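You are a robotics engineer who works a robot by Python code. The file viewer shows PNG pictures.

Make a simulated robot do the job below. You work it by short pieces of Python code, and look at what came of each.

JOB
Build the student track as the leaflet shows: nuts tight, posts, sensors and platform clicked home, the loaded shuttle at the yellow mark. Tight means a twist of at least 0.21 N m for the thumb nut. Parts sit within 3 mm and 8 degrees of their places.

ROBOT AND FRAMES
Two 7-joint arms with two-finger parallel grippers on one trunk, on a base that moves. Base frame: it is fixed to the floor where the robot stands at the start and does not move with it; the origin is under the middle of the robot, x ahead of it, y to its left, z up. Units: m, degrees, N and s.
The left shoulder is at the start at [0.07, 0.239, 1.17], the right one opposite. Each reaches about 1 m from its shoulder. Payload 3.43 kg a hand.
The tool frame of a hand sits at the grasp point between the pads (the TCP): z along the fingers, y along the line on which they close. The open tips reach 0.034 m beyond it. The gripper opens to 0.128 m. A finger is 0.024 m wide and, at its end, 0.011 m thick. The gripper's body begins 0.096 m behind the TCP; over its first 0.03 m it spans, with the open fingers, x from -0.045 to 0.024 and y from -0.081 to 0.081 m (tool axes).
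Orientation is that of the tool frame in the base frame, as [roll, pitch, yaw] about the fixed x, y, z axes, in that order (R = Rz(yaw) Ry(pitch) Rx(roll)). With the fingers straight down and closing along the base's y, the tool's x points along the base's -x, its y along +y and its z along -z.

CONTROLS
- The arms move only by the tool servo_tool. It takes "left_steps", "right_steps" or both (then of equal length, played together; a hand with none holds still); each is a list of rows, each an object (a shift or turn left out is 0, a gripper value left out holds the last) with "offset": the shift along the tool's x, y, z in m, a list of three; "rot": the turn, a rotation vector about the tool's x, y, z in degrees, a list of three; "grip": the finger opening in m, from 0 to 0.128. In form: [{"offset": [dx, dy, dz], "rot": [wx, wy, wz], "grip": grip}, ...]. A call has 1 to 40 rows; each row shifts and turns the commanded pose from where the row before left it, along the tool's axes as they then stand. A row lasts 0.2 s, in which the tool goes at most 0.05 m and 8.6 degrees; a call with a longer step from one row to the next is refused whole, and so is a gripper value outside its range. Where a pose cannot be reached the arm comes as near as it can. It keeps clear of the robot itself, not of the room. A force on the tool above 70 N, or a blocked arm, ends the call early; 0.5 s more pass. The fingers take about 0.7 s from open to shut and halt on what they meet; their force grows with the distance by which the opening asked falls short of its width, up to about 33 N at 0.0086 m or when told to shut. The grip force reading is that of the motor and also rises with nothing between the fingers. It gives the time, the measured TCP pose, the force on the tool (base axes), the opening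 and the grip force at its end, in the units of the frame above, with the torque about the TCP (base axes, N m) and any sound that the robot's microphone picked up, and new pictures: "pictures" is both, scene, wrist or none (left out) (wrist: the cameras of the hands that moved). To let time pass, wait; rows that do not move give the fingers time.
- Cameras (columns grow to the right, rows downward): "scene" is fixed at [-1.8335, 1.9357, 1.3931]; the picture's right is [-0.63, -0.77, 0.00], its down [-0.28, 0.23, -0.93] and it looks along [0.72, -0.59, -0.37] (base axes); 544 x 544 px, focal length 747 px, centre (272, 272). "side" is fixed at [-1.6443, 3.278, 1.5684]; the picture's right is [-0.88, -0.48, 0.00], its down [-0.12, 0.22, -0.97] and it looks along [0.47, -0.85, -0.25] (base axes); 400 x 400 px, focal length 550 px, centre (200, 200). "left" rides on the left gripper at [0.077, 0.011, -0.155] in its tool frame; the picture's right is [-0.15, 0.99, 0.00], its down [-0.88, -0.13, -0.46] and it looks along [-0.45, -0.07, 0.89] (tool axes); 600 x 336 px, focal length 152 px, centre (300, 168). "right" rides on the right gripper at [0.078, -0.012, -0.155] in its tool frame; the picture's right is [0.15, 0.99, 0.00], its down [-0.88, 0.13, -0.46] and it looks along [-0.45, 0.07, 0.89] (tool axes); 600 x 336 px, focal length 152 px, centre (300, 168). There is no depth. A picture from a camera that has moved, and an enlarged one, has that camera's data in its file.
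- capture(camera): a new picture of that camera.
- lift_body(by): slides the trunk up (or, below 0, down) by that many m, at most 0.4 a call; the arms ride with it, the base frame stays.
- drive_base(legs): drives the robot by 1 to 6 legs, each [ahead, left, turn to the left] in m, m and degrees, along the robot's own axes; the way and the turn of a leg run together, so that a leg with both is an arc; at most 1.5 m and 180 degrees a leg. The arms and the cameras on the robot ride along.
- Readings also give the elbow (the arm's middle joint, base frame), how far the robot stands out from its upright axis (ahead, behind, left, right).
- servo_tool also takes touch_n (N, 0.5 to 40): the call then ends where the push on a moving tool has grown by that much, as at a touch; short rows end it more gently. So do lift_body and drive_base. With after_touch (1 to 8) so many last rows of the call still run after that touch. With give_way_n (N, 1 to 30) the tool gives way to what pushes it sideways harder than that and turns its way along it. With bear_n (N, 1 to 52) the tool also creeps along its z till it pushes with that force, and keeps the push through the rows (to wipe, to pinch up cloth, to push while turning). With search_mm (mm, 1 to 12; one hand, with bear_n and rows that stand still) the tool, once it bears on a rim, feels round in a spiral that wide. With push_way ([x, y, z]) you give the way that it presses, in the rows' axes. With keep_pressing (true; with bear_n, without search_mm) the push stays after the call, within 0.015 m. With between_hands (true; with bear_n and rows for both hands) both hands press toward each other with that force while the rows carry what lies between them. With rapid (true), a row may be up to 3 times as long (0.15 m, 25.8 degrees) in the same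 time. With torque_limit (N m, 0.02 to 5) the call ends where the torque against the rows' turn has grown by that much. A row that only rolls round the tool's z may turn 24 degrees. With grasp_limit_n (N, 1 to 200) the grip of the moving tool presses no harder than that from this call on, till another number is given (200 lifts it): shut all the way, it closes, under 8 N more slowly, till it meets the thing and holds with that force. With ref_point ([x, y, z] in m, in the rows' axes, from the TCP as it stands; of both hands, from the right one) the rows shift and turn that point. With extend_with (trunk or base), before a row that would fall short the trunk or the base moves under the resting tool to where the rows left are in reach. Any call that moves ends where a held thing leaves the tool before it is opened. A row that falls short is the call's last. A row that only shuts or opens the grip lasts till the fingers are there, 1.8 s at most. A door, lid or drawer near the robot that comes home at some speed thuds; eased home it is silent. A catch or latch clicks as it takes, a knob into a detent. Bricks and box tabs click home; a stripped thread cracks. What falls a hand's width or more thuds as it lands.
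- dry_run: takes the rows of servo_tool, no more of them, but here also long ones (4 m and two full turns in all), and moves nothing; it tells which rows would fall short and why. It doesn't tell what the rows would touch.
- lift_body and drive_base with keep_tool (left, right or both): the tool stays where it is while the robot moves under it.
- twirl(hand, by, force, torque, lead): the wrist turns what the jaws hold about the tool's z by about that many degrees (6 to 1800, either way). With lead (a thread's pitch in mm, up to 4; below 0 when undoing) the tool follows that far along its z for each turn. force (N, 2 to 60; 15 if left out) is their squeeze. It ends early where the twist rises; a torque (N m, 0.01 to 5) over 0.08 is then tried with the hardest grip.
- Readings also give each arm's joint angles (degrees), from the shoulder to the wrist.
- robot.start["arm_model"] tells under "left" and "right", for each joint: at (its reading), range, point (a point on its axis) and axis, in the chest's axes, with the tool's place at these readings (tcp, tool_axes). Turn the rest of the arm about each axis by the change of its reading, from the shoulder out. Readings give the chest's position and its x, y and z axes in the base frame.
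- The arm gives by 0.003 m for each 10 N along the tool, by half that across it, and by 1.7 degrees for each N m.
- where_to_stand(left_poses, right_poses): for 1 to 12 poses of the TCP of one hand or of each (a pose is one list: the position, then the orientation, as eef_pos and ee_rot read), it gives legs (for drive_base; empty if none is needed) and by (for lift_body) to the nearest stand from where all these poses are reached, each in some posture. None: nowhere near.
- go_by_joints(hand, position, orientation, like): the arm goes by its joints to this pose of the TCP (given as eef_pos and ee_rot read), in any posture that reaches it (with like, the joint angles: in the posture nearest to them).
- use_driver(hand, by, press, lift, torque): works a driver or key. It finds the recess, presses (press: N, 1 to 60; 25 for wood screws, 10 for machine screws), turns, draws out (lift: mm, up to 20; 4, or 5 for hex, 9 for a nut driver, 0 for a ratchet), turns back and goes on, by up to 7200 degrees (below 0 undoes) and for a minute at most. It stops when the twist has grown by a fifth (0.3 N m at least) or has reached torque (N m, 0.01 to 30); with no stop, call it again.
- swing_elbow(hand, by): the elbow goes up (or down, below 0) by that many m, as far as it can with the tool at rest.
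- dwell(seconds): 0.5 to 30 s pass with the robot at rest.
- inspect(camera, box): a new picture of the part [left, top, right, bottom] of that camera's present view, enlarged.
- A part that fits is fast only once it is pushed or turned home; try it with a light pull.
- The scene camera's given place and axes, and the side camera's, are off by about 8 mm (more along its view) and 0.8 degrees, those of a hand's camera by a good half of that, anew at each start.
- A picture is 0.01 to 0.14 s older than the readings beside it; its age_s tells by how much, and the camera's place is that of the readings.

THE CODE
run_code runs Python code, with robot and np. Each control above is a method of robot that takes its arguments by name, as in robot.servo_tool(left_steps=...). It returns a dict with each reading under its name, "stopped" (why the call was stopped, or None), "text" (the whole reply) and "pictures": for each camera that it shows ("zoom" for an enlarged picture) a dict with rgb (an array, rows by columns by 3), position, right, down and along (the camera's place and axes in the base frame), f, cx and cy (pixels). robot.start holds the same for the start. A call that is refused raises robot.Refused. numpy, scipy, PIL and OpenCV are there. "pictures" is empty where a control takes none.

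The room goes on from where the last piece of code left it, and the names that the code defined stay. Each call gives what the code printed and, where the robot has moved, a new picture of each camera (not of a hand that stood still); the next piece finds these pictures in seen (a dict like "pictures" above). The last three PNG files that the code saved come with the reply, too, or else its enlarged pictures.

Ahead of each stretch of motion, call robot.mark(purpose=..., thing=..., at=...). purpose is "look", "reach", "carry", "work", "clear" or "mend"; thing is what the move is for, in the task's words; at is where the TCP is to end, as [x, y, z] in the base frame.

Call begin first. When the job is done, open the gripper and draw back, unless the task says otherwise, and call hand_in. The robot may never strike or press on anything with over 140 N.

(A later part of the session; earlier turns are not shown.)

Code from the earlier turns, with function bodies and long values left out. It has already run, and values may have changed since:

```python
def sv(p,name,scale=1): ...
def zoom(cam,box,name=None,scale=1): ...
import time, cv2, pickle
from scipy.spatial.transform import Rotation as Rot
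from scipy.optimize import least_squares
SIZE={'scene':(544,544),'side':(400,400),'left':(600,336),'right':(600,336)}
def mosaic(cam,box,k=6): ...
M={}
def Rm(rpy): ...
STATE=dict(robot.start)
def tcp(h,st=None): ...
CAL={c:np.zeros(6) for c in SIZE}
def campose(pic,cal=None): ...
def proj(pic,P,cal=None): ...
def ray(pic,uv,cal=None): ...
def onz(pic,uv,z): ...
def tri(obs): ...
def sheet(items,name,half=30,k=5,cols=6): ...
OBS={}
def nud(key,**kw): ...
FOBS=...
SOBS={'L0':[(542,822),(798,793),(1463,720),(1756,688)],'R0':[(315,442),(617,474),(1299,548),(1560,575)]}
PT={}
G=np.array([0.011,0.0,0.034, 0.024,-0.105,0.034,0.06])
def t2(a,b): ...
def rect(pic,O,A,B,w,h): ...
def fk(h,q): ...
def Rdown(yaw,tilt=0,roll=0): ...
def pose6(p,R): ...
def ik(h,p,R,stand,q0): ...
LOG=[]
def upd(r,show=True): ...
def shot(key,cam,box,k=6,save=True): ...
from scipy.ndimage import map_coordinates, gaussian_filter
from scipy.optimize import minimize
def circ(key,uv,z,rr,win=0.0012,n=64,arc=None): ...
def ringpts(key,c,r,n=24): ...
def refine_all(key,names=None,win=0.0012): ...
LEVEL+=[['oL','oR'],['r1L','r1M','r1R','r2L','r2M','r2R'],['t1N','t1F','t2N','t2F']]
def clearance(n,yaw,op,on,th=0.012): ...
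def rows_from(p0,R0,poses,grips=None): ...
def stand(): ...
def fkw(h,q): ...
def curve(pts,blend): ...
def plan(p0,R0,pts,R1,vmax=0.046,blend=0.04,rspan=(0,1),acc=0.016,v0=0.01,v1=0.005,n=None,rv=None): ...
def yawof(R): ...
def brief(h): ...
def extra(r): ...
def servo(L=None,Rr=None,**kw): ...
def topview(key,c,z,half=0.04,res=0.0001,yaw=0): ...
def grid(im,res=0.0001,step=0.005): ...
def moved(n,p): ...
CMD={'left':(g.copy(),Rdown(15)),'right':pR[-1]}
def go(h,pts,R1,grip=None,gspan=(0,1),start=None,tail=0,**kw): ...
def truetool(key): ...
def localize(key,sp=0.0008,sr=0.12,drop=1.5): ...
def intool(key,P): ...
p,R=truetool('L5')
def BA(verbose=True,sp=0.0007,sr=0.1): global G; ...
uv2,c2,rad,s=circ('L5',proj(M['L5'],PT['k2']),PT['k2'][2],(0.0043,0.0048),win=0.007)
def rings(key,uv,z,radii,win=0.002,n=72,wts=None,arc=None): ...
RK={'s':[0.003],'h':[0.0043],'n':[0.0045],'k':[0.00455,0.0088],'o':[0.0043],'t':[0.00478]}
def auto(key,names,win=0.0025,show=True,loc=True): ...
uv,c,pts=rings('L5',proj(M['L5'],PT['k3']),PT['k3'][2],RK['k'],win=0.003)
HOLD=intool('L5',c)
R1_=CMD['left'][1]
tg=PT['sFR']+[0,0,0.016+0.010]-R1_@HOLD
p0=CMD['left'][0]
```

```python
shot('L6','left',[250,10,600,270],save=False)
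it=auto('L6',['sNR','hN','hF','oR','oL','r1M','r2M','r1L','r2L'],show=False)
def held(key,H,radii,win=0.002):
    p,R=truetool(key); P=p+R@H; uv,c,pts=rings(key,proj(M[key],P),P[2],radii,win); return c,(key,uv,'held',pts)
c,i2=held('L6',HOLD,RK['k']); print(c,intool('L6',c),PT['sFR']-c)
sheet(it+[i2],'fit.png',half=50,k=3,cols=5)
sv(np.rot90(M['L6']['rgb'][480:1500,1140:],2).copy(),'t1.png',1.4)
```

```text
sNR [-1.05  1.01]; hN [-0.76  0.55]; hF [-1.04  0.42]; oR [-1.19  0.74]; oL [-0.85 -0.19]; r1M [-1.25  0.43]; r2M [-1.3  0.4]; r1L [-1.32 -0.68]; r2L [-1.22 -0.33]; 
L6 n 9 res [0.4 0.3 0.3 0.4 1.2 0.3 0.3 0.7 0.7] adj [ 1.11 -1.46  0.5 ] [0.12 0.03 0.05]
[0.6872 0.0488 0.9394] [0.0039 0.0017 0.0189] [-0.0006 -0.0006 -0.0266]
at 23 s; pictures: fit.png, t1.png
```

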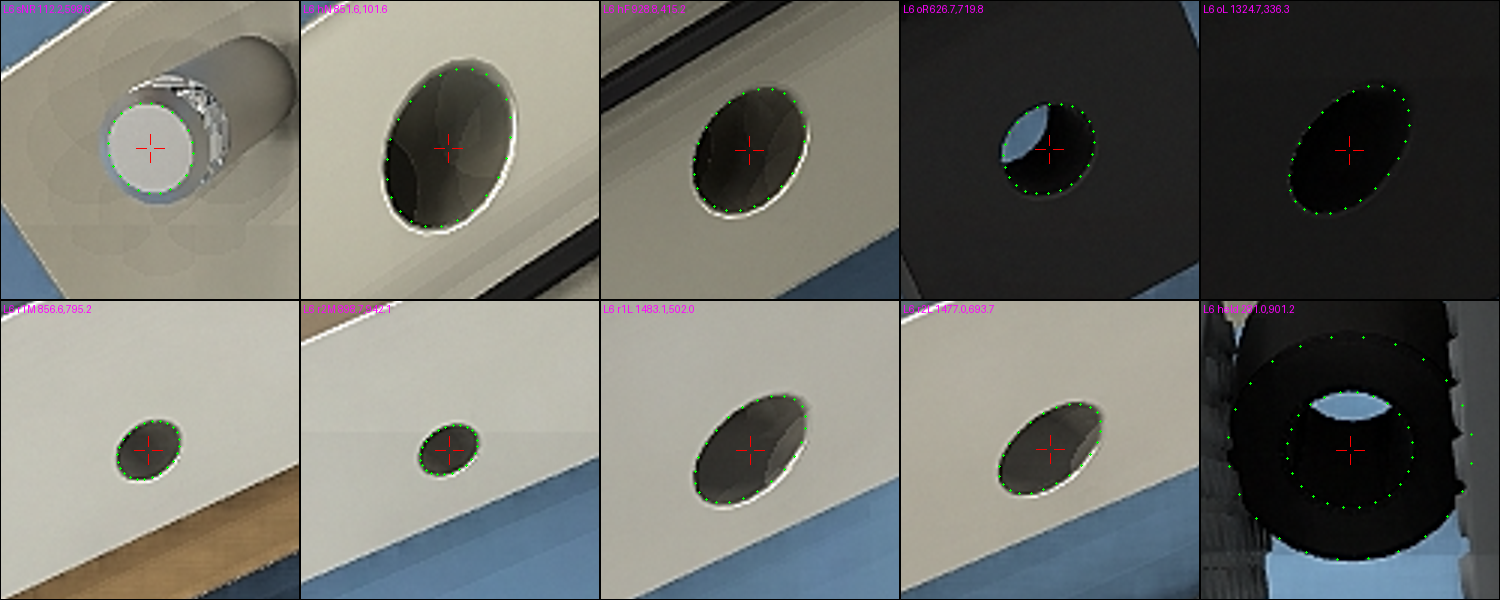

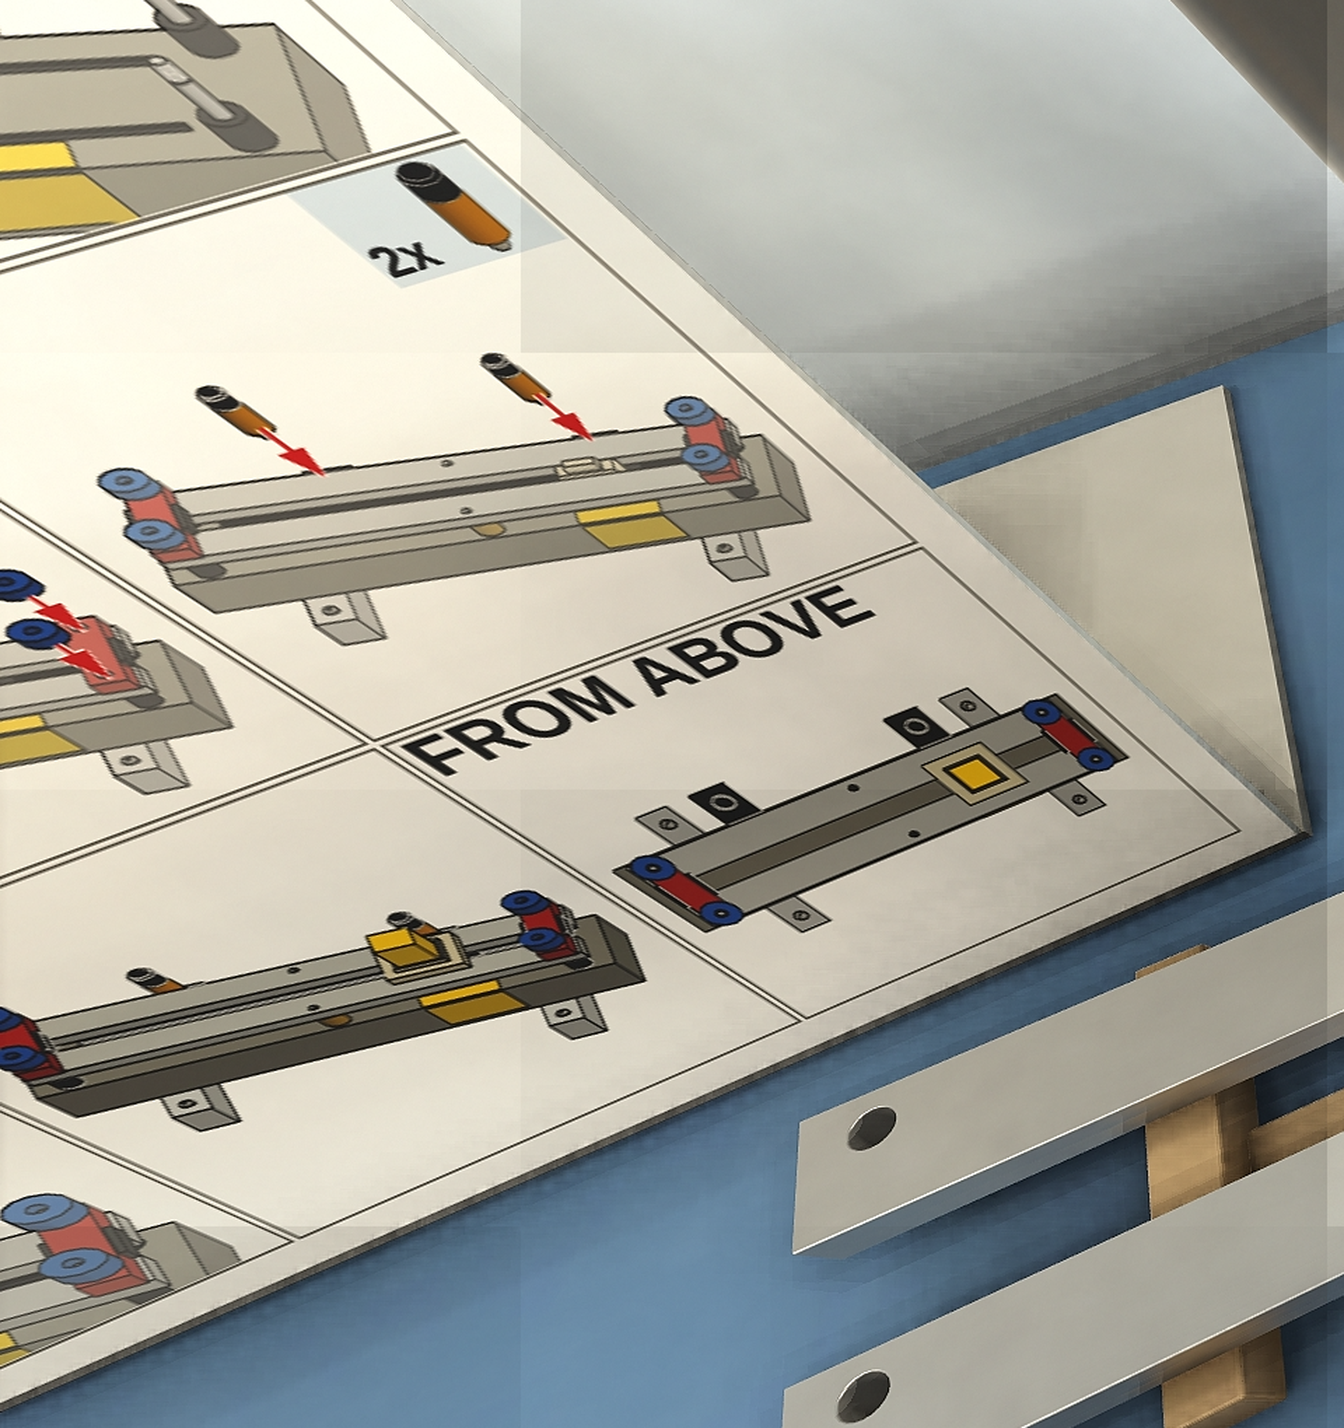

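```python
def rawcam(pic):
    R=np.array([pic['right'],pic['down'],pic['along']],float).T; U_,_,Vt=np.linalg.svd(R); return np.array(pic['position'],float),U_@Vt
MT={}
for h,ks in [('left',['L0','L1','L2','L3','L4','L5','L6']),('right',['R0','R1','R2'])]:
    for k in ks:
        c,Rc=rawcam(M[k]); p,R=M[k]['tcp']; print(k,R.T@(c-p),Rot.from_matrix(R.T@Rc).as_euler('xyz',degrees=True))
for i in range(3):
    c=robot.capture(camera='left'); print(c['text'],c['pictures']['left']['position'],c['pictures']['left']['along'])
print(M['L6']['position'],seen['left']['position'])
```

```text
L0 [ 0.0774  0.0116 -0.1557] [-26.9835   0.041   98.4452]
L1 [ 0.0771  0.0116 -0.1546] [-27.1361   0.0134  98.3601]
L2 [ 0.0761  0.0118 -0.1557] [-27.1374  -0.035   98.5138]
L3 [ 0.079   0.0129 -0.1558] [-27.0454  -0.031   98.452 ]
L4 [ 0.0769  0.0131 -0.155 ] [-27.0764  -0.0962  98.7101]
L5 [ 0.0776  0.0126 -0.1557] [-27.0091   0.1224  98.5028]
L6 [ 0.0794  0.0136 -0.1548] [-27.1234  -0.0574  98.467 ]
R0 [ 0.0783 -0.0118 -0.1549] [-27.1656   0.0904  81.446 ]
R1 [ 0.0766 -0.011  -0.1543] [-27.2813   0.1327  81.4471]
R2 [ 0.0782 -0.0099 -0.1538] [-27.1869  -0.0943  81.6125]
taken [0.6171 0.0803 1.1131] [ 0.4137 -0.1797 -0.8925]
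taken [0.6171 0.0803 1.1131] [ 0.4137 -0.1797 -0.8925]
taken [0.6171 0.0803 1.1131] [ 0.4137 -0.1797 -0.8925]
[0.6171 0.0803 1.1131] [0.6171 0.0803 1.1131]
at 23 s; pictures: none, as the robot has not moved
```

```python
MT={'left':(np.array([0.0775,0.0115,-0.155]),Rm([-27.12,0,98.49])),'right':(np.array([0.0775,-0.0115,-0.155]),Rm([-27.15,0,81.51]))}
def settcp(key):
    pic=M[key]; c,Rc=rawcam(pic); t,Rt=MT[pic['cam']]; R=Rc@Rt.T; pic['tcp']=(c-R@t,R)
for k in M:
    if M[k]['cam'] in MT: settcp(k)
def shot(key,cam,box,k=6,save=False):
    M[key]=mosaic(cam,box,k)
    if cam in MT: settcp(key); M[key]['grip']=STATE[cam+'_grip_width']; M[key]['cmd']=CMD[cam]
    if save: sv(M[key],key+'.png')
    return M[key]
BA()
for n in ['sNL','sFL','sNR','sFR','hN','hF','k1','k2','k3','k4','tNL','bNL']: print(n,PT[n])
uv,c,pts=rings('L5',proj(M['L5'],PT['k3']),PT['k3'][2],RK['k'],win=0.003); HOLD=intool('L5',c); print(c,HOLD)
c,i2=held('L6',HOLD,RK['k']); print(c,intool('L6',c),PT['sFR']-c)
p,R=truetool('L6'); print(p-CMD['left'][0],R[:,2])
```

```text
sc0 rms 0.45 [] | L0 rms 0.33 [] | R0 rms 0.34 [] | sd0 rms 0.45 [] | L1 rms 0.26 [] | R1 rms 0.26 [] | L2 rms 0.08 [] | L3 rms 0.12 [] | L4 rms 0.11 [] | R2 rms 0.08 [] | L5 rms 0.07 [] | L6 rms 0.13 [] | L0 fing [[-0.8, 0.4], [-0.8, -0.5], [0.3, 0.1], [0.5, 1.0]]
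R0 fing [[0.2, 0.1], [-0.6, -1.0], [-0.4, 0.3], [-0.6, 0.3]]
L4 fing [[0.5, -0.5], [-0.7, -0.4]]
R2 fing [[0.3, 0.3], [-0.2, -0.4]]
L0 screw [[-0.1, -0.3], [0.8, 0.3], [1.3, -0.4], [0.6, -0.7]]
R0 screw [[1.3, -0.3], [0.7, 0.3], [0.2, -0.0], [0.5, 1.2]]
scene [ -2.7374  -1.0286 -12.2215] [ 0.0782 -0.2122  0.8246]
side [ 0.014  -2.3906 -3.558 ] [-0.3172 -0.0616 -0.0891]
left [ 2.7673 -1.4538 -9.2707] [-0.1558  0.338  -0.0377]
right [-2.2569 -0.0342 -7.5041] [ 0.1181 -0.016   0.124 ]
G [ 0.0117  0.0008  0.034   0.0231 -0.1047  0.0293  0.0534  0.0001 -0.0002]
L0 adj [ 0.32  0.16 -0.53] [-0.032 -0.007 -0.038]
R0 adj [ 0.34  0.51 -0.5 ] [ 0.015 -0.119 -0.018]
L1 adj [ 0.16 -0.11  0.34] [ 0.07   0.008 -0.069]
R1 adj [-0.58  0.01  0.77] [0.033 0.054 0.06 ]
L2 adj [-0.62  0.83 -0.64] [-0.055  0.002  0.012]
L3 adj [ 1.42 -0.04 -0.13] [ 0.064 -0.051 -0.039]
L4 adj [-0.01  0.06  0.23] [ 0.058 -0.015  0.106]
R2 adj [-0.65  0.02  0.39] [ 0.064 -0.013  0.066]
L5 adj [-0.54 -0.64 -0.19] [-0.053  0.016  0.074]
L6 adj [ 0.45 -0.9   0.23] [ 0.033 -0.006  0.028]
sNL [0.5693 0.4064 0.9135]
sFL [0.6367 0.4154 0.9134]
sNR [0.6185 0.0398 0.9134]
sFR [0.6859 0.0488 0.9135]
hN [0.5939 0.2231 0.864 ]
hF [0.6613 0.2322 0.864 ]
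k1 [0.5187 0.6825 0.8334]
k2 [0.549  0.598  0.8333]
k3 [0.5833 0.6043 0.8333]
k4 [0.6088 0.7188 0.8333]
tNL [0.4166 0.8243 0.7985]
bNL [0.4531 0.7709 0.8172]
[0.5831 0.6025 0.8333] [0.002  0.     0.0186]
[0.6868 0.0493 0.9393] [0.0019 0.     0.0186] [-0.0009 -0.0005 -0.0259]
[0.0004 0.0022 0.0002] [-0.0048  0.0027 -1.    ]
at 23 s; pictures: none, as the robot has not moved
```

```python
ZB=0.8172; ZT=0.7985; ZC=0.864; ZS=0.9135
for n,uv in dict(g2=(1431,586),g3=(1219,741),g4=(1034,870)).items(): PT[n]=onz(M['L4'],uv,0.8277)
def lower(h,dxy,dz,first=0.003,R1=None,**kw):
    p0,R0=CMD[h]; a=p0+[dxy[0],dxy[1],-first]; b=p0+[dxy[0],dxy[1],-dz]
    kw.setdefault('vmax',0.005); 
    return go(h,[a,b],R0 if R1 is None else R1,blend=0.001,v0=0.002,v1=0.002,acc=0.002,rspan=(0,min(1,(first+0.003)/dz)),**kw)
d=PT['sFR']-c; dz=c[2]-0.016-ZC-0.0005
robot.mark(purpose='carry',thing='spacer',at=list(CMD['left'][0]+[d[0],d[1],-dz]))
r=lower('left',d,dz,touch_n=8)
```

```text
t24.7 left p[0.6877 0.0458 0.9369] yaw -14.80 z[-0.0054  0.0068 -1.    ] F[-0.2, 3.5, 1.1] T[0.08, -0.02, -0.02] w0.0168 f32.6 q[88.8, -7.2, -88.2, 89.0, -91.2, 92.2, -106.3]
  > left joints allow a turn about the tool's z of: [60.0, -280.0]
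  > stopped in row 7 (left hand): the force on the tool changed by as much as was asked; the commanded pose now lies on the row's line, as far along as the tool got
  STOPPED stopped in row 7 (left hand): the force on the tool changed by as much as was asked; the commanded pose now lies on the row's line, as far along as the tool got
  rows 13 err mm [ 0.35 -0.2  38.01] deg [0.39 0.31 0.2 ]
at 25 s; pictures: scene, left, side
```

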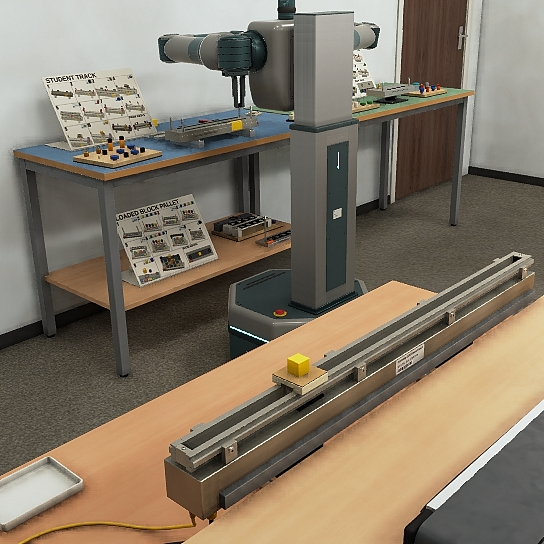

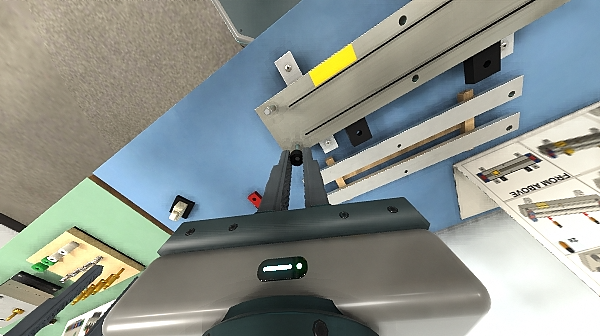

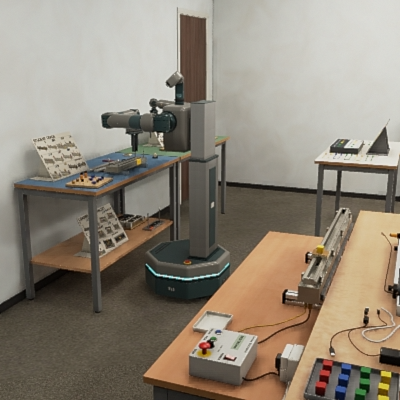

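```python
CMD['left']=(np.r_[CMD['left'][0][:2],0.9367],CMD['left'][1])
shot('L7','left',[250,10,530,180])
it=auto('L7',['sNR','hN','hF','oR','oL','r1M','r2M','r1L','r2L'],show=False)
c,i2=held('L7',HOLD,RK['k']); print(c,intool('L7',c),PT['sFR']-c)
p,R=truetool('L7'); print(p-CMD['left'][0],R[:,2])
sheet([i2],'fit.png',half=70,k=4,cols=5)
```

```text
sNR [ 1.5  -0.32]; hN [ 1.49 -0.01]; hF [1.55 0.05]; oR [ 1.84 -0.22]; oL [1.61 0.27]; r1M [1.82 0.15]; r2M [2.1  0.23]; r1L [1.7  0.39]; r2L [1.95 0.6 ]; 
L7 n 9 res [0.1 0.2 0.1 0.8 0.1 0.3 0.1 0.2 0.1] adj [-1.25  0.21 -0.4 ] [ 0.01  0.07 -0.02]
[0.686  0.0478 0.918 ] [0.0019 0.     0.0186] [-0.0001  0.001  -0.0045]
[ 0.0006  0.0011 -0.0001] [-0.0059  0.007  -1.    ]
at 25 s; pictures: fit.png
```

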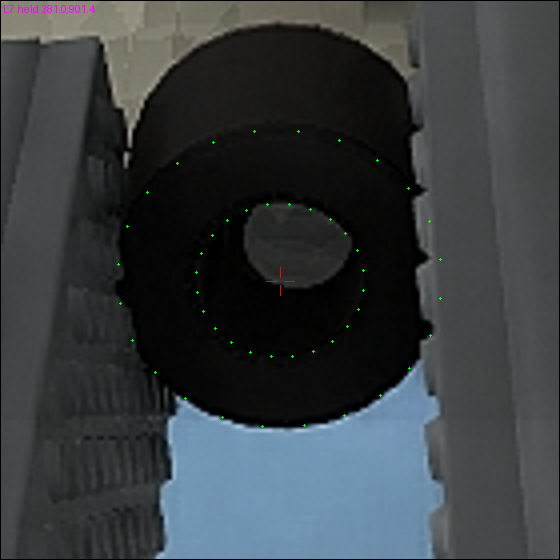

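```python
for k,cmd in [('L4',np.array([0.5853,0.6039,0.878])),('L5',np.array([0.5839,0.6023,0.8494]))]: print(k,truetool(k)[0]-cmd)
dz=c[2]-0.016-ZC-0.0007
r=lower('left',[0,0.0013],dz,touch_n=10)
```

```text
L4 [0.0012 0.0011 0.0014]
L5 [ 0.0012 -0.0004  0.0025]
t25.9 left p[0.6875 0.0461 0.9369] yaw -15.00 z[-0.0029  0.0026 -1.    ] F[0.7, 0.0, -0.2] T[0.02, 0.01, 0.0] w0.0168 f33.3 q[88.8, -6.9, -88.2, 89.3, -91.2, 92.0, -106.2]
  > left joints allow a turn about the tool's z of: [60.0, -280.0]
  > stopped in row 3 (left hand): the force on the tool changed by as much as was asked; the commanded pose now lies on the row's line, as far along as the tool got
  STOPPED stopped in row 3 (left hand): the force on the tool changed by as much as was asked; the commanded pose now lies on the row's line, as far along as the tool got
  rows 9 err mm [ 0.15 -1.2  37.51] deg [ 0.15  0.17 -0.  ]
at 26 s; pictures: scene, side
```

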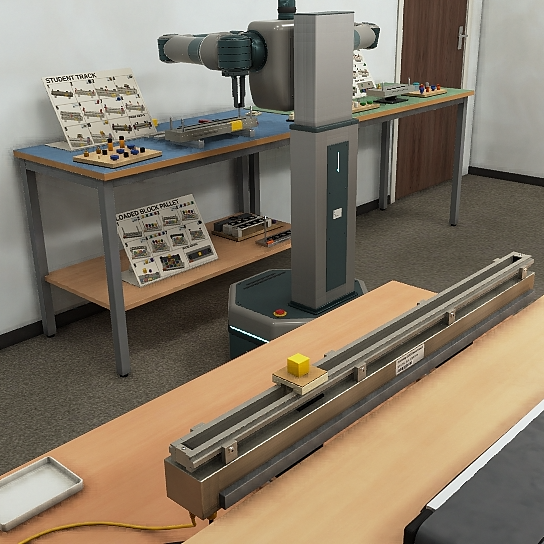

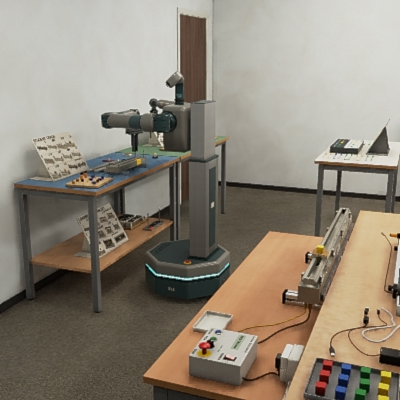

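```python
CMD['left']=(np.array([0.68735,0.0460,0.9367]),CMD['left'][1])
shot('L8','left',[250,10,530,180])
it=auto('L8',['sNR','hN','hF','oR','oL','r1M','r2M','r1L','r2L'],show=False)
c,i2=held('L8',HOLD,RK['k']); print(c,intool('L8',c),PT['sFR']-c)
p,R=truetool('L8'); print(p-CMD['left'][0],R[:,2])
shot('sc8','scene',[215,85,265,135])
sheet([i2,('sc8',proj(M['sc8'],PT['sFR']),'')],'fit.png',half=70,k=5,cols=5)
```

```text
sNR [-0.02 -0.98]; hN [ 0.13 -1.79]; hF [-0.21 -1.88]; oR [-0.18 -1.57]; oL [-0.31 -2.32]; r1M [-0.47 -1.66]; r2M [-0.7 -1.7]; r1L [-0.66 -2.69]; r2L [-0.8  -2.58]; 
L8 n 9 res [0.1 0.2 0.2 0.7 0.1 0.2 0.1 0.2 0.2] adj [0.09 0.88 0.77] [ 0.09  0.03 -0.01]
[0.6858 0.0479 0.918 ] [ 0.0019 -0.      0.0186] [ 0.0001  0.0008 -0.0045]
[ 0.0004  0.0014 -0.0002] [-0.0048  0.0027 -1.    ]
at 26 s; pictures: fit.png
```

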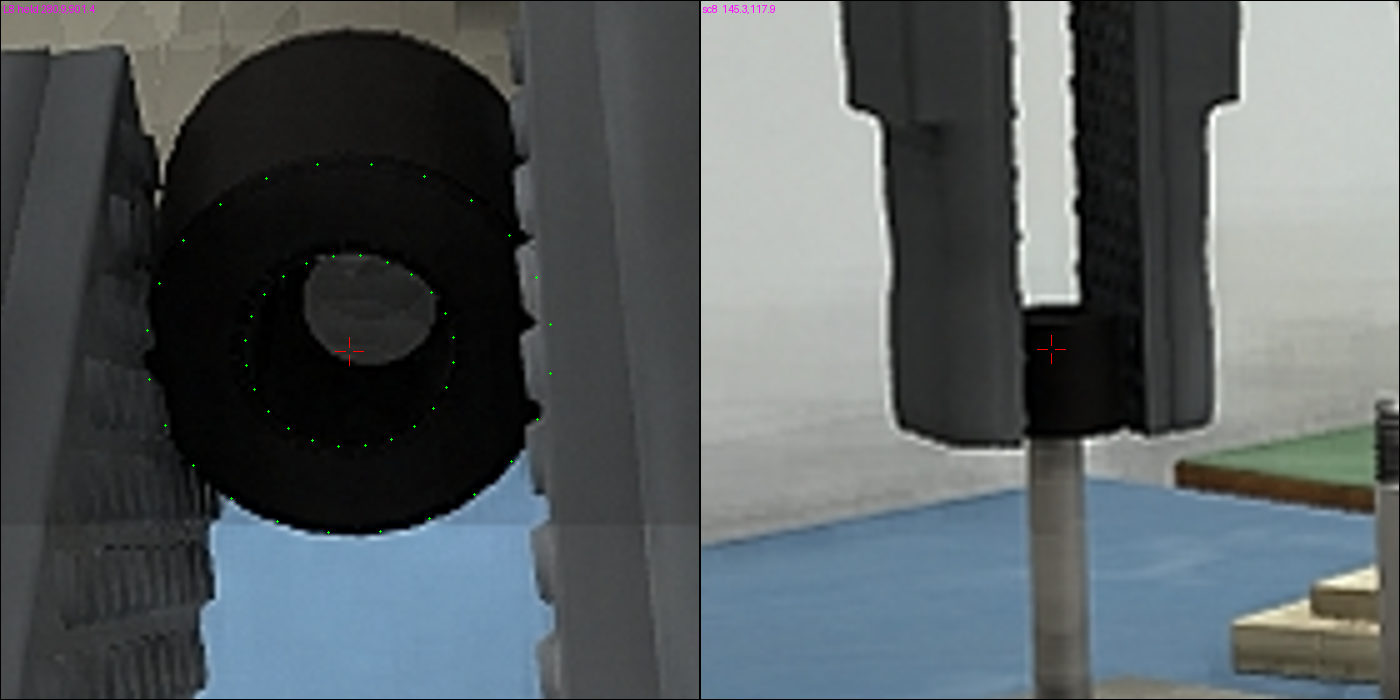

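```python
p0,R0=CMD['left']; dz=c[2]-0.016-ZC-0.0007
a=p0+[0,0.0010,0.001]
ps=[(a,R0),(a+[0,0,-0.001],R0),(a+[0,0,-0.003],R0)]+[(a+[0,0,-z],R0) for z in np.linspace(0.006,dz+0.001,8)]
r=servo(rows_from(p0,R0,ps),touch_n=12); CMD['left']=ps[-1]; print(CMD['left'][0])
```

```text
t28.5 left p[0.6889 0.0472 0.8993] yaw -15.00 z[-0.0029  0.0026 -1.    ] F[-0.2, 0.7, 0.3] T[0.04, -0.03, 0.01] w0.0168 f33.0 q[85.9, -6.8, -90.8, 89.0, -94.0, 89.7, -106.5]
  > left joints allow a turn about the tool's z of: [60.0, -280.0]
[0.6874 0.047  0.8994]
at 29 s; pictures: scene, left, side
```

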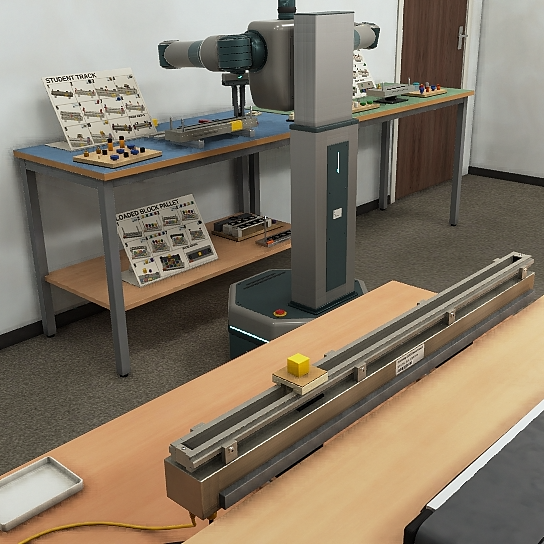

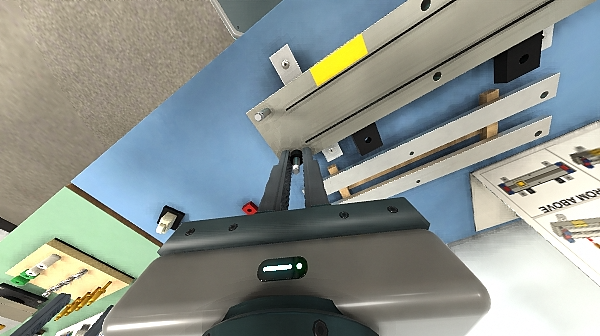

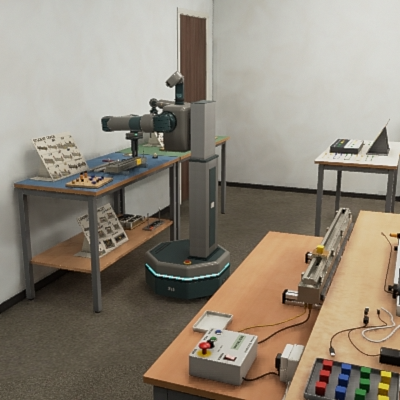

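```python
shot('L9','left',[245,10,560,180])
it=auto('L9',['sNR','hN','hF','oR','oL','r1M','r2M','r1L','r2L'],show=False)
p,R=truetool('L9'); print(p-CMD['left'][0],R[:,2],p+R@HOLD-PT['sFR'])
def grip(h,w,**kw):
    return servo([{'grip':w}],None,**kw) if h=='left' else servo(None,[{'grip':w}],**kw)
def release(h,w,thing):
    robot.mark(purpose='clear',thing=thing,at=[float(x) for x in CMD[h][0]]); return grip(h,w)
def hop(h,tg,R1,ztop,purpose,thing,up=0.03,drop=0.02,**kw):
    """straight up by `up`, arc over at ztop, straight down by `drop`"""
    p0=CMD[h][0]; tg=np.array(tg,float); za=max(ztop,p0[2]+up+0.005); zb=max(ztop,tg[2]+drop+0.005)
    robot.mark(purpose=purpose,thing=thing,at=[float(x) for x in tg])
    L=(za-p0[2])+(zb-tg[2])+np.linalg.norm((tg-p0)[:2])*0.9
    kw.setdefault('rspan',(min(0.4,up/L),1-min(0.4,drop/L)))
    return go(h,[np.r_[p0[:2],za],np.r_[tg[:2],zb],tg],R1,blend=[za-p0[2]-up,zb-tg[2]-drop],**kw)
release('left',0.031,'spacer')
r=hop('left',PT['k4']+[-0.0005,0,0.034+0.007],Rdown(12),0.995,'reach','spacer',up=0.055,drop=0.03)
```

```text
sNR [ 0.42 -0.8 ]; hF [ 0.37 -0.11]; oR [ 0.72 -0.44]; oL [0.42 0.27]; r1M [0.78 0.08]; r1L [0.48 0.51]; r2L [0.78 0.75]; 
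L9 n 7 res [0.1 0.1 0.6 0.3 0.4 0.2 0.1] adj [-0.21  0.67 -0.57] [-0.01  0.06 -0.07]
[ 0.0007  0.0017 -0.0004] [-0.0066  0.0038 -1.    ] [ 0.0002  0.0005 -0.033 ]
t29.1 left p[0.6886 0.0475 0.8993] yaw -15.00 z[-0.0063  0.0035 -1.    ] F[-0.3, 0.0, -0.3] T[-0.02, -0.03, -0.01] w0.0314 f0.1 q[85.9, -6.8, -90.8, 89.1, -93.9, 89.7, -106.5]
  > left_mean force: [-0.27, -0.04, -0.06]
  > right_mean force: [-0.07, 0.24, 0.09]
  > left joints allow a turn about the tool's z of: [60.0, -280.0]
t33.9 left p[0.609  0.7183 0.8741] yaw 11.70 z[ 0.0006  0.0055 -1.    ] F[0.1, 0.0, 0.8] T[0.02, 0.01, 0.02] w0.0314 f0.0 q[74.8, 76.2, -82.1, 109.6, -96.0, 84.7, -142.4]
  > left joints allow a turn about the tool's z of: [30.0, -310.0]
  rows 21 err mm [ 0.67 -0.48 -0.24] deg [ 0.31 -0.04 -0.3 ]
at 34 s; pictures: scene, left, side, 278_zoom.png, 279_zoom.png, 280_zoom.png
```

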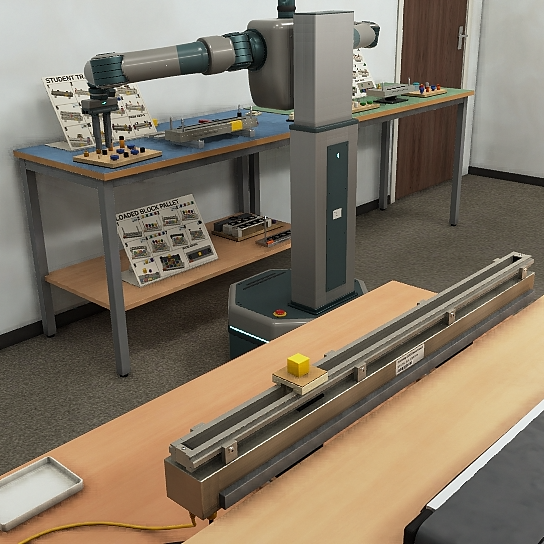

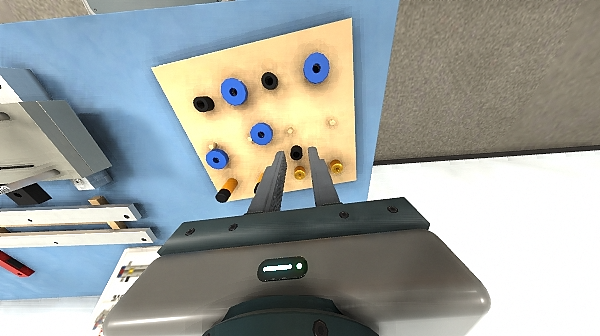

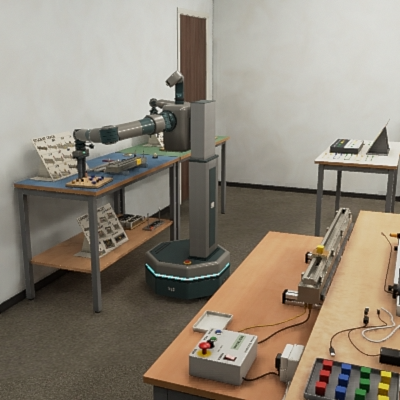

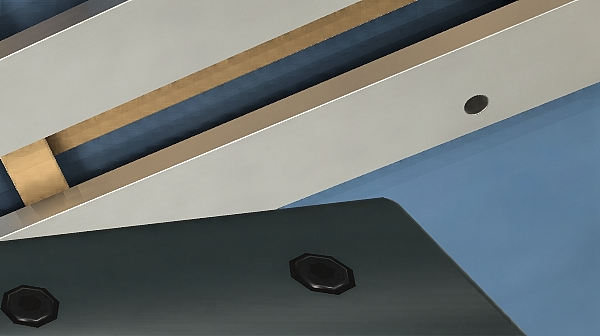

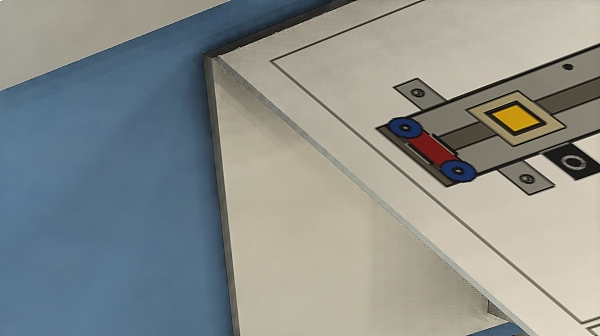

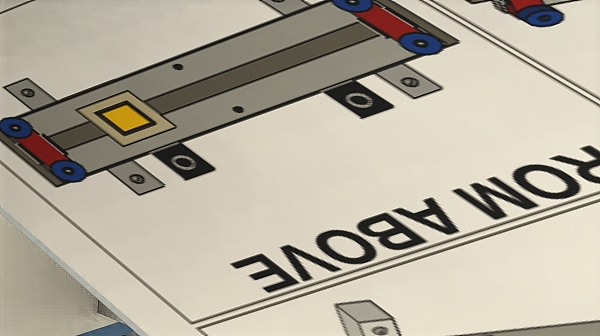

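```python
NSHOT=[10]
def look(h,names,extra=(),win=0.0025,pad=9,show=False):
    key=h[0].upper()+str(NSHOT[0]); NSHOT[0]+=1
    b=dict(robot.capture(camera=h)['pictures'][h]); b['cam']=h
    uv=proj(b,np.array([PT[n] for n in names]+[np.array(e) for e in extra]))
    ok=(uv[:,0]>4)&(uv[:,0]<596)&(uv[:,1]>4)&(uv[:,1]<332); u=np.vstack([uv[ok],[[296,155]]])
    box=[max(0,int(u[:,0].min())-pad-6),max(0,int(u[:,1].min())-pad-6),min(600,int(u[:,0].max())+pad+6),min(336,int(u[:,1].max())+pad+6)]
    shot(key,h,box); it=auto(key,[n for n,o in zip(names,ok) if o],win=win,show=show)
    p,R=truetool(key); print(' true-cmd',np.round((p-CMD[h][0])*1000,2),'rot',np.round(np.degrees(Rot.from_matrix(R@CMD[h][1].T).as_rotvec()),2))
    return key,it
def pick_round(n,refs,zgrip,radii,w,thing,hz=None):
    key,it=look('left',refs,[PT[n]])
    uv,c,pts=rings(key,proj(M[key],PT[n]),PT[n][2],radii,0.0025); print(n,'seen at',np.round((c-PT[n])*1000,2))
    p,R=truetool(key); tip=p+R@[0,0,0.026]; d=c-tip; dz=p[2]-zgrip; print('shift',d[:2],dz)
    robot.mark(purpose='reach',thing=thing,at=[float(x) for x in CMD['left'][0]+[d[0],d[1],-dz]])
    r=lower('left',d,dz,touch_n=6)
    if r['stopped']: sheet(it+[(key,uv,n,pts)],'fit.png',half=45,k=2,cols=9); return None
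    grip('left',w)
    key2,it2=look('left',refs,[PT[n]])
    uv2,c2,pts2=rings(key2,proj(M[key2],c),c[2],radii,0.0025); H=intool(key2,c2); print('HOLD',H,'moved',np.round((c2-c)*1000,2))
    sheet(it+[(key,uv,n,pts),(key2,uv2,n,pts2)],'fit.png',half=45,k=2,cols=9)
    return H
HOLD=pick_round('k4',['n1','n2','n3','n4','k1','k2'],ZB+0.036,RK['k'],0.006,'spacer')
```

```text
n1 [-0.41 -0.23]; n2 [-0.12 -0.4 ]; n3 [ 0.01 -0.31]; n4 [ 0.17 -0.35]; k1 [-0.19 -0.43]; k2 [ 0.08 -0.49]; 
L10 n 6 res [0.3 0.2 0.2 0.2 0.4 0.3] adj [ 0.22  0.39 -0.57] [-0.03 -0.01 -0.12]
 true-cmd [ 0.75  1.04 -0.17] rot [ 0.2  -0.02 -0.27]
k4 seen at [-0.02 -0.02  0.  ]
shift [-0.0003 -0.0011] 0.020971616150719963
t36.4 left p[0.6095 0.7187 0.8536] yaw 11.70 z[ 0.0006  0.0055 -1.    ] F[0.6, 0.1, -0.3] T[0.01, -0.03, -0.01] w0.0314 f0.0 q[72.7, 75.8, -82.9, 109.0, -97.5, 82.3, -142.3]
  > left joints allow a turn about the tool's z of: [30.0, -310.0]
  rows 6 err mm [1.45 1.07 0.23] deg [ 0.31 -0.04 -0.3 ]
t37.0 left p[0.6087 0.7189 0.8524] yaw 11.80 z[-0.0045  0.0044 -1.    ] F[0.2, -0.1, -0.1] T[0.02, 0.0, 0.01] w0.0169 f32.3 q[78.5, 76.0, -88.9, 109.2, -96.2, 81.6, -142.1]
  > left_mean force: [-0.04, -0.08, -0.21]
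  > right_mean force: [-0.02, 0.01, 0.22]
  > left joints allow a turn about the tool's z of: [30.0, -310.0]
n1 [ 0.4  -0.36]; n2 [ 0.42 -0.05]; n3 [ 0.22 -0.15]; n4 [0.  0.1]; k1 [ 0.51 -0.07]; k2 [0.41 0.16]; 
L11 n 6 res [0.6 0.2 0.2 0.5 0.8 0.3] adj [-0.38  0.36  0.6 ] [-0.03  0.01 -0.02]
 true-cmd [0.7  1.9  0.15] rot [ 0.17  0.22 -0.26]
HOLD [-0.0001  0.0001  0.0202] moved [-0.03  0.94  0.  ]
at 37 s; pictures: scene, left, side, fit.png
```

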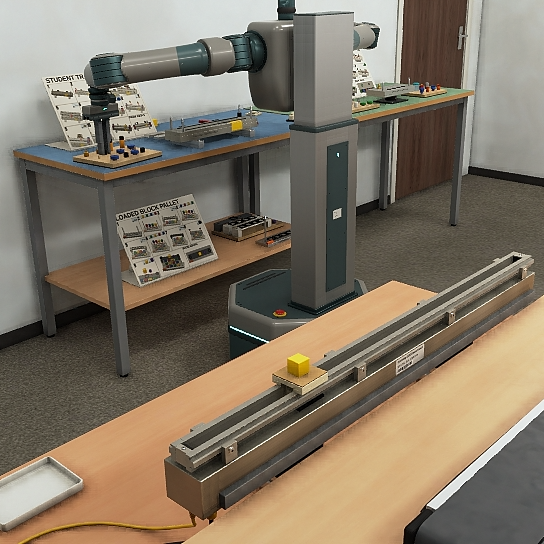

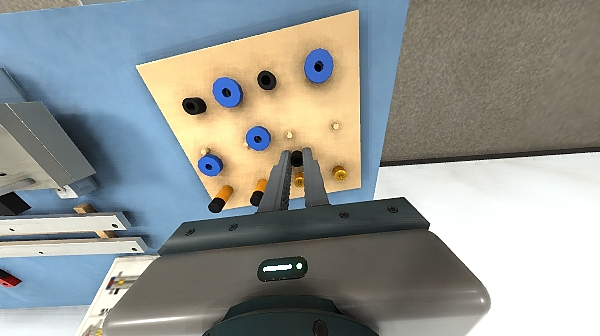

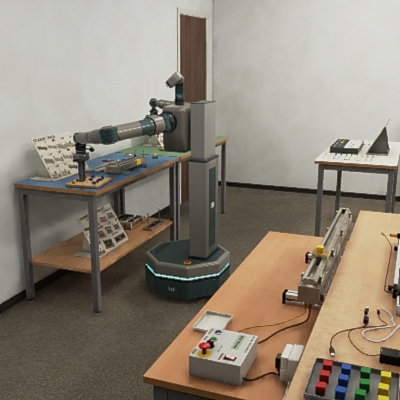

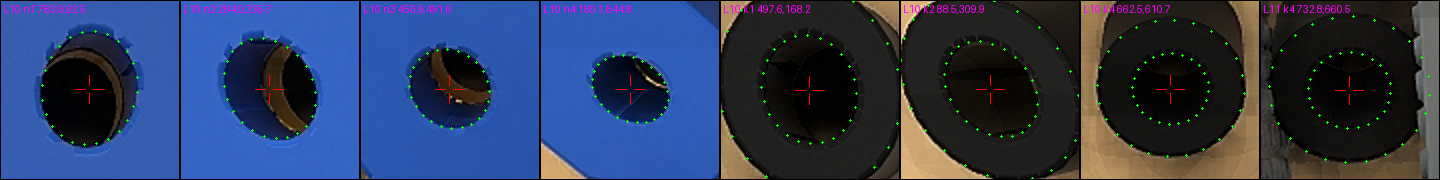

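```python
def over(n,H,R1,hgt,gap,off,thing,ztop=1.0,h='left',up=0.035):
    tg=PT[n]+[0,0,hgt+gap]-R1@H-np.array([off[0],off[1],0])
    return hop(h,tg,R1,ztop,'carry',thing,up=up,drop=0.025)
def check(n,H,refs,radii,h='left'):
    key,it=look(h,refs); c,i2=held(key,H,radii); d=PT[n]-c
    print('in tool',intool(key,c),'to target mm',np.round(d*1000,2)); sheet(it+[i2],'fit.png',half=45,k=2,cols=9); return c,d
over('sNR',HOLD,Rdown(0),0.016,0.005,(0.0005,0.0015),'spacer')
c,d=check('sNR',HOLD,['hN','hF','oR','oL','sNL','sFL','r1L','t1N'],RK['k'])
```

```text
t42.4 left p[0.6189 0.038  0.9559] yaw -0.20 z[-0.0052  0.007  -1.    ] F[-0.9, -0.1, 0.1] T[-0.02, 0.0, 0.0] w0.0169 f32.8 q[91.2, -7.9, -87.7, 99.8, -88.4, 92.0, -80.0]
  > left joints allow a turn about the tool's z of: [90.0, -250.0]
  rows 21 err mm [ 1.03 -0.19  1.29] deg [ 0.4  0.3 -0.2]
hN [-1.01  0.09]; hF [-0.87  0.35]; oR [-0.55  0.28]; oL [-1.16  0.67]; sFL [-1.32  0.92]; r1L [-1.16  0.71]; t1N [ 0.02 -0.03]; 
L12 n 7 res [0.3 0.  0.1 0.5 0.1 0.4 0.1] adj [ 0.67  0.38 -0.59] [-0.   -0.01 -0.14]
 true-cmd [1.13 1.45 0.09] rot [ 0.26  0.27 -0.24]
in tool [-0.     -0.0001  0.0202] to target mm [ -0.42   0.12 -21.09]
at 42 s; pictures: scene, left, side, fit.png
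```

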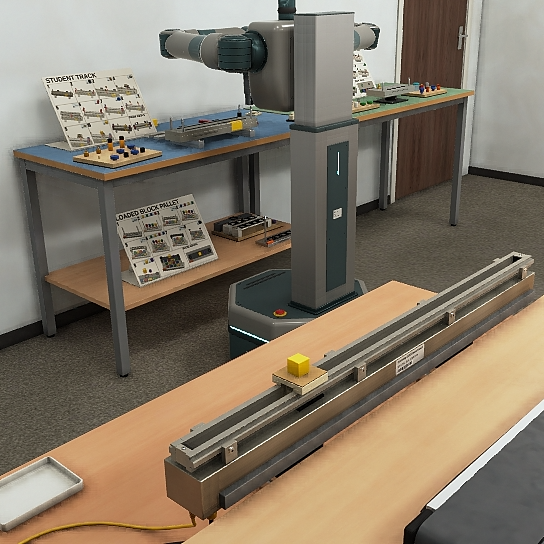

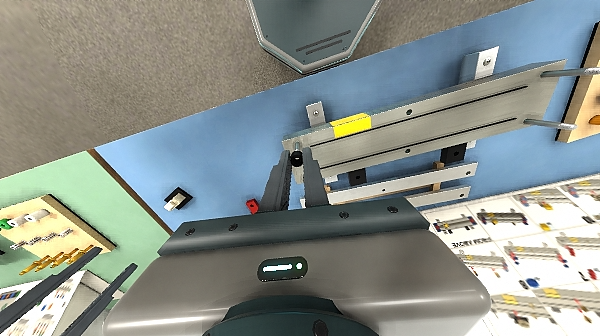

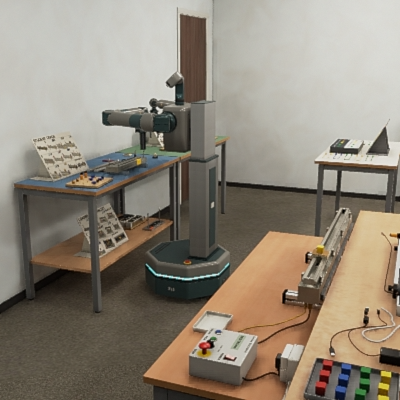

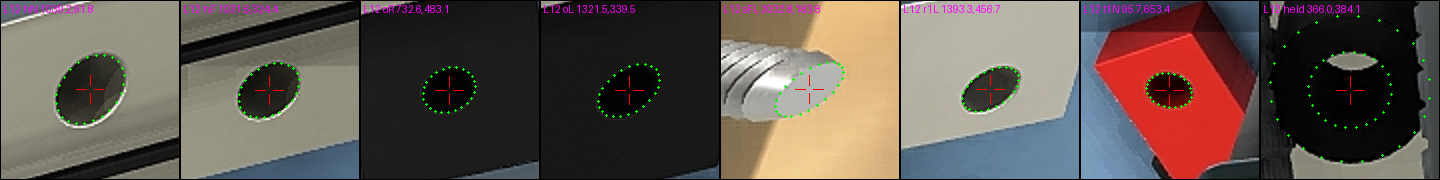

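```python
def fixcmd(h,r,p_start):
    """after a touch stop on a vertical line: commanded z is where the tool got"""
    if r['stopped']: CMD[h]=(np.r_[CMD[h][0][:2],STATE[h+'_eef_pos'][2]],CMD[h][1])
def slide(c,d,hgt,zseat,thing,h='left',touch=8,first=0.003):
    dz=c[2]-hgt-zseat; p0=CMD[h][0]
    robot.mark(purpose='carry',thing=thing,at=[float(x) for x in p0+[d[0],d[1],-dz]])
    r=lower(h,d,dz,first=first,touch_n=touch); fixcmd(h,r,p0); return r
r=slide(c,d+[0.0001,0.0001,0],0.016,ZC+0.0005,'spacer')
```

```text
t44.1 left p[0.6177 0.0407 0.9397] yaw -0.20 z[-0.0035  0.0052 -1.    ] F[0.9, -2.7, 0.4] T[-0.09, -0.05, -0.02] w0.0169 f33.3 q[90.0, -7.7, -89.0, 100.3, -89.8, 91.1, -79.7]
  > left joints allow a turn about the tool's z of: [90.0, -250.0]
  > stopped in row 6 (left hand): the force on the tool changed by as much as was asked; the commanded pose now lies on the row's line, as far along as the tool got
  STOPPED stopped in row 6 (left hand): the force on the tool changed by as much as was asked; the commanded pose now lies on the row's line, as far along as the tool got
  rows 12 err mm [ 0.16  2.29 39.11] deg [ 0.3  0.2 -0.2]
at 44 s; pictures: scene, left, side
```

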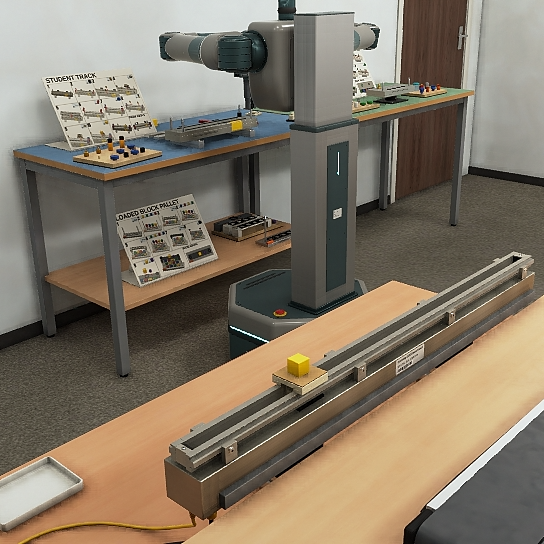

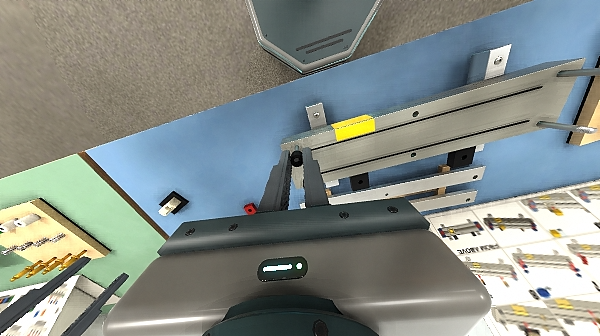

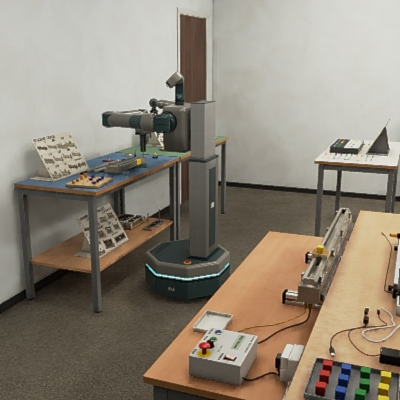

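```python
REF_R=['hN','hF','oR','oL','sNL','sFL','r1L','t1N']
c,d=check('sNR',HOLD,REF_R,RK['k'])
print(LOG[-1]['text'])
```

```text
hN [ 0.15 -0.14]; hF [ 0.2 -0.2]; oR [ 0.39 -0.34]; oL [ 0.25 -0.08]; sFL [0.2 0.2]; r1L [ 0.25 -0.25]; t1N [ 0.36 -0.63]; 
L13 n 7 res [0.1 0.1 0.3 0.  0.2 0.4 0.2] adj [-0.15  0.39 -0.49] [ 0.02 -0.03 -0.  ]
 true-cmd [ 0.6   2.33 -1.01] rot [ 0.18  0.21 -0.25]
in tool [-0.     -0.0001  0.0202] to target mm [ 0.41 -0.9  -5.08]
clock: 44.1
left_eef_pos: [0.6177, 0.0407, 0.9397]
left_ee_rot: [179.7, -0.2, 179.8]
left_contact_force: [0.9, -2.7, 0.4]
left_torque: [-0.09, -0.05, -0.02]
left_grip_width: 0.0169
left_finger_force: 33.3
left_joint angles: [90.0, -7.7, -89.0, 100.3, -89.8, 91.1, -79.7]
left_elbow: [0.6454, 0.3773, 1.1719]
right_eef_pos: [0.7422, -0.2906, 0.9898]
right_ee_rot: [179.6, -0.2, 120.4]
right_contact_force: [0.2, 0.3, 0.4]
right_torque: [0.0, -0.02, 0.02]
right_grip_width: 0.0449
right_finger_force: 0.0
right_joint angles: [86.7, 78.4, -76.8, 106.8, -87.9, 99.4, -84.4]
right_elbow: [0.4498, -0.457, 1.1717]
left joints allow a turn about the tool's z of: [90.0, -250.0]
trunk travel left (down, up): [-0.651, 0.289]
robot x, y, heading: [0.1798, 0.1699, 7.5]
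stands out: [0.569, 0.299, 0.304, 0.729]
chest position: [0.1826, 0.1636, 1.1706]
chest axes: [[0.9915, 0.1303, -0.0036], [-0.1303, 0.9915, 0.0029], [0.004, -0.0024, 1.0]]
stopped in row 6 (left hand): the force on the tool changed by as much as was asked; the commanded pose now lies on the row's line, as far along as the tool got
at 44 s; pictures: fit.png
```

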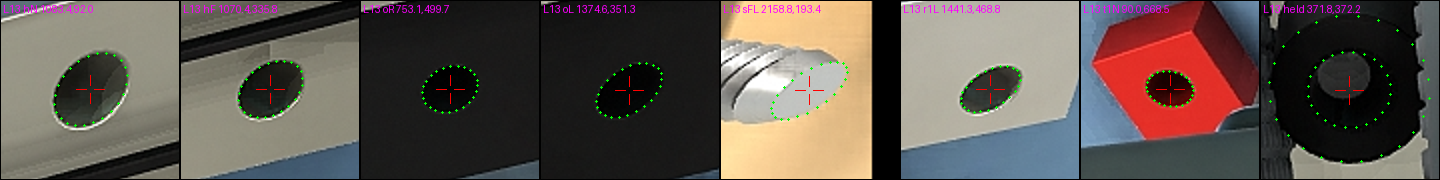

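```python
def nudge_down(c,d,hgt,zseat,h='left',touch=12,lift=0.001):
    p0,R0=CMD[h]; p,R=truetool(h[0].upper()+str(NSHOT[0]-1)); p0=np.r_[p0[:2],p[2]]; dz=c[2]-hgt-zseat
    F=np.array(STATE[h+'_contact_force']); s=np.r_[d[:2]+F[:2]*0.00012,lift]
    a=p0+s; n=max(1,int(np.ceil((dz+lift-0.003)/0.005)))
    ps=[(a,R0),(a+[0,0,-0.001],R0),(a+[0,0,-0.003],R0)]+[(a+[0,0,-z],R0) for z in np.linspace(0.003,dz+lift,n+1)[1:]]
    rows=rows_from(p0,R0,ps)
    r=servo(rows,None,touch_n=touch) if h=='left' else servo(None,rows,touch_n=touch)
    CMD[h]=ps[-1]; fixcmd(h,r,p0); return r
r=nudge_down(c,d,0.016,ZC+0.0005)
```

```text
t47.0 left p[0.6179 0.0384 0.9021] yaw -0.20 z[-0.0052  0.007  -1.    ] F[0.4, 0.1, 0.1] T[0.0, 0.02, 0.0] w0.0169 f33.0 q[87.1, -8.0, -92.1, 99.7, -93.1, 88.9, -80.0]
  > left joints allow a turn about the tool's z of: [90.0, -250.0]
at 47 s; pictures: scene, left, side
```

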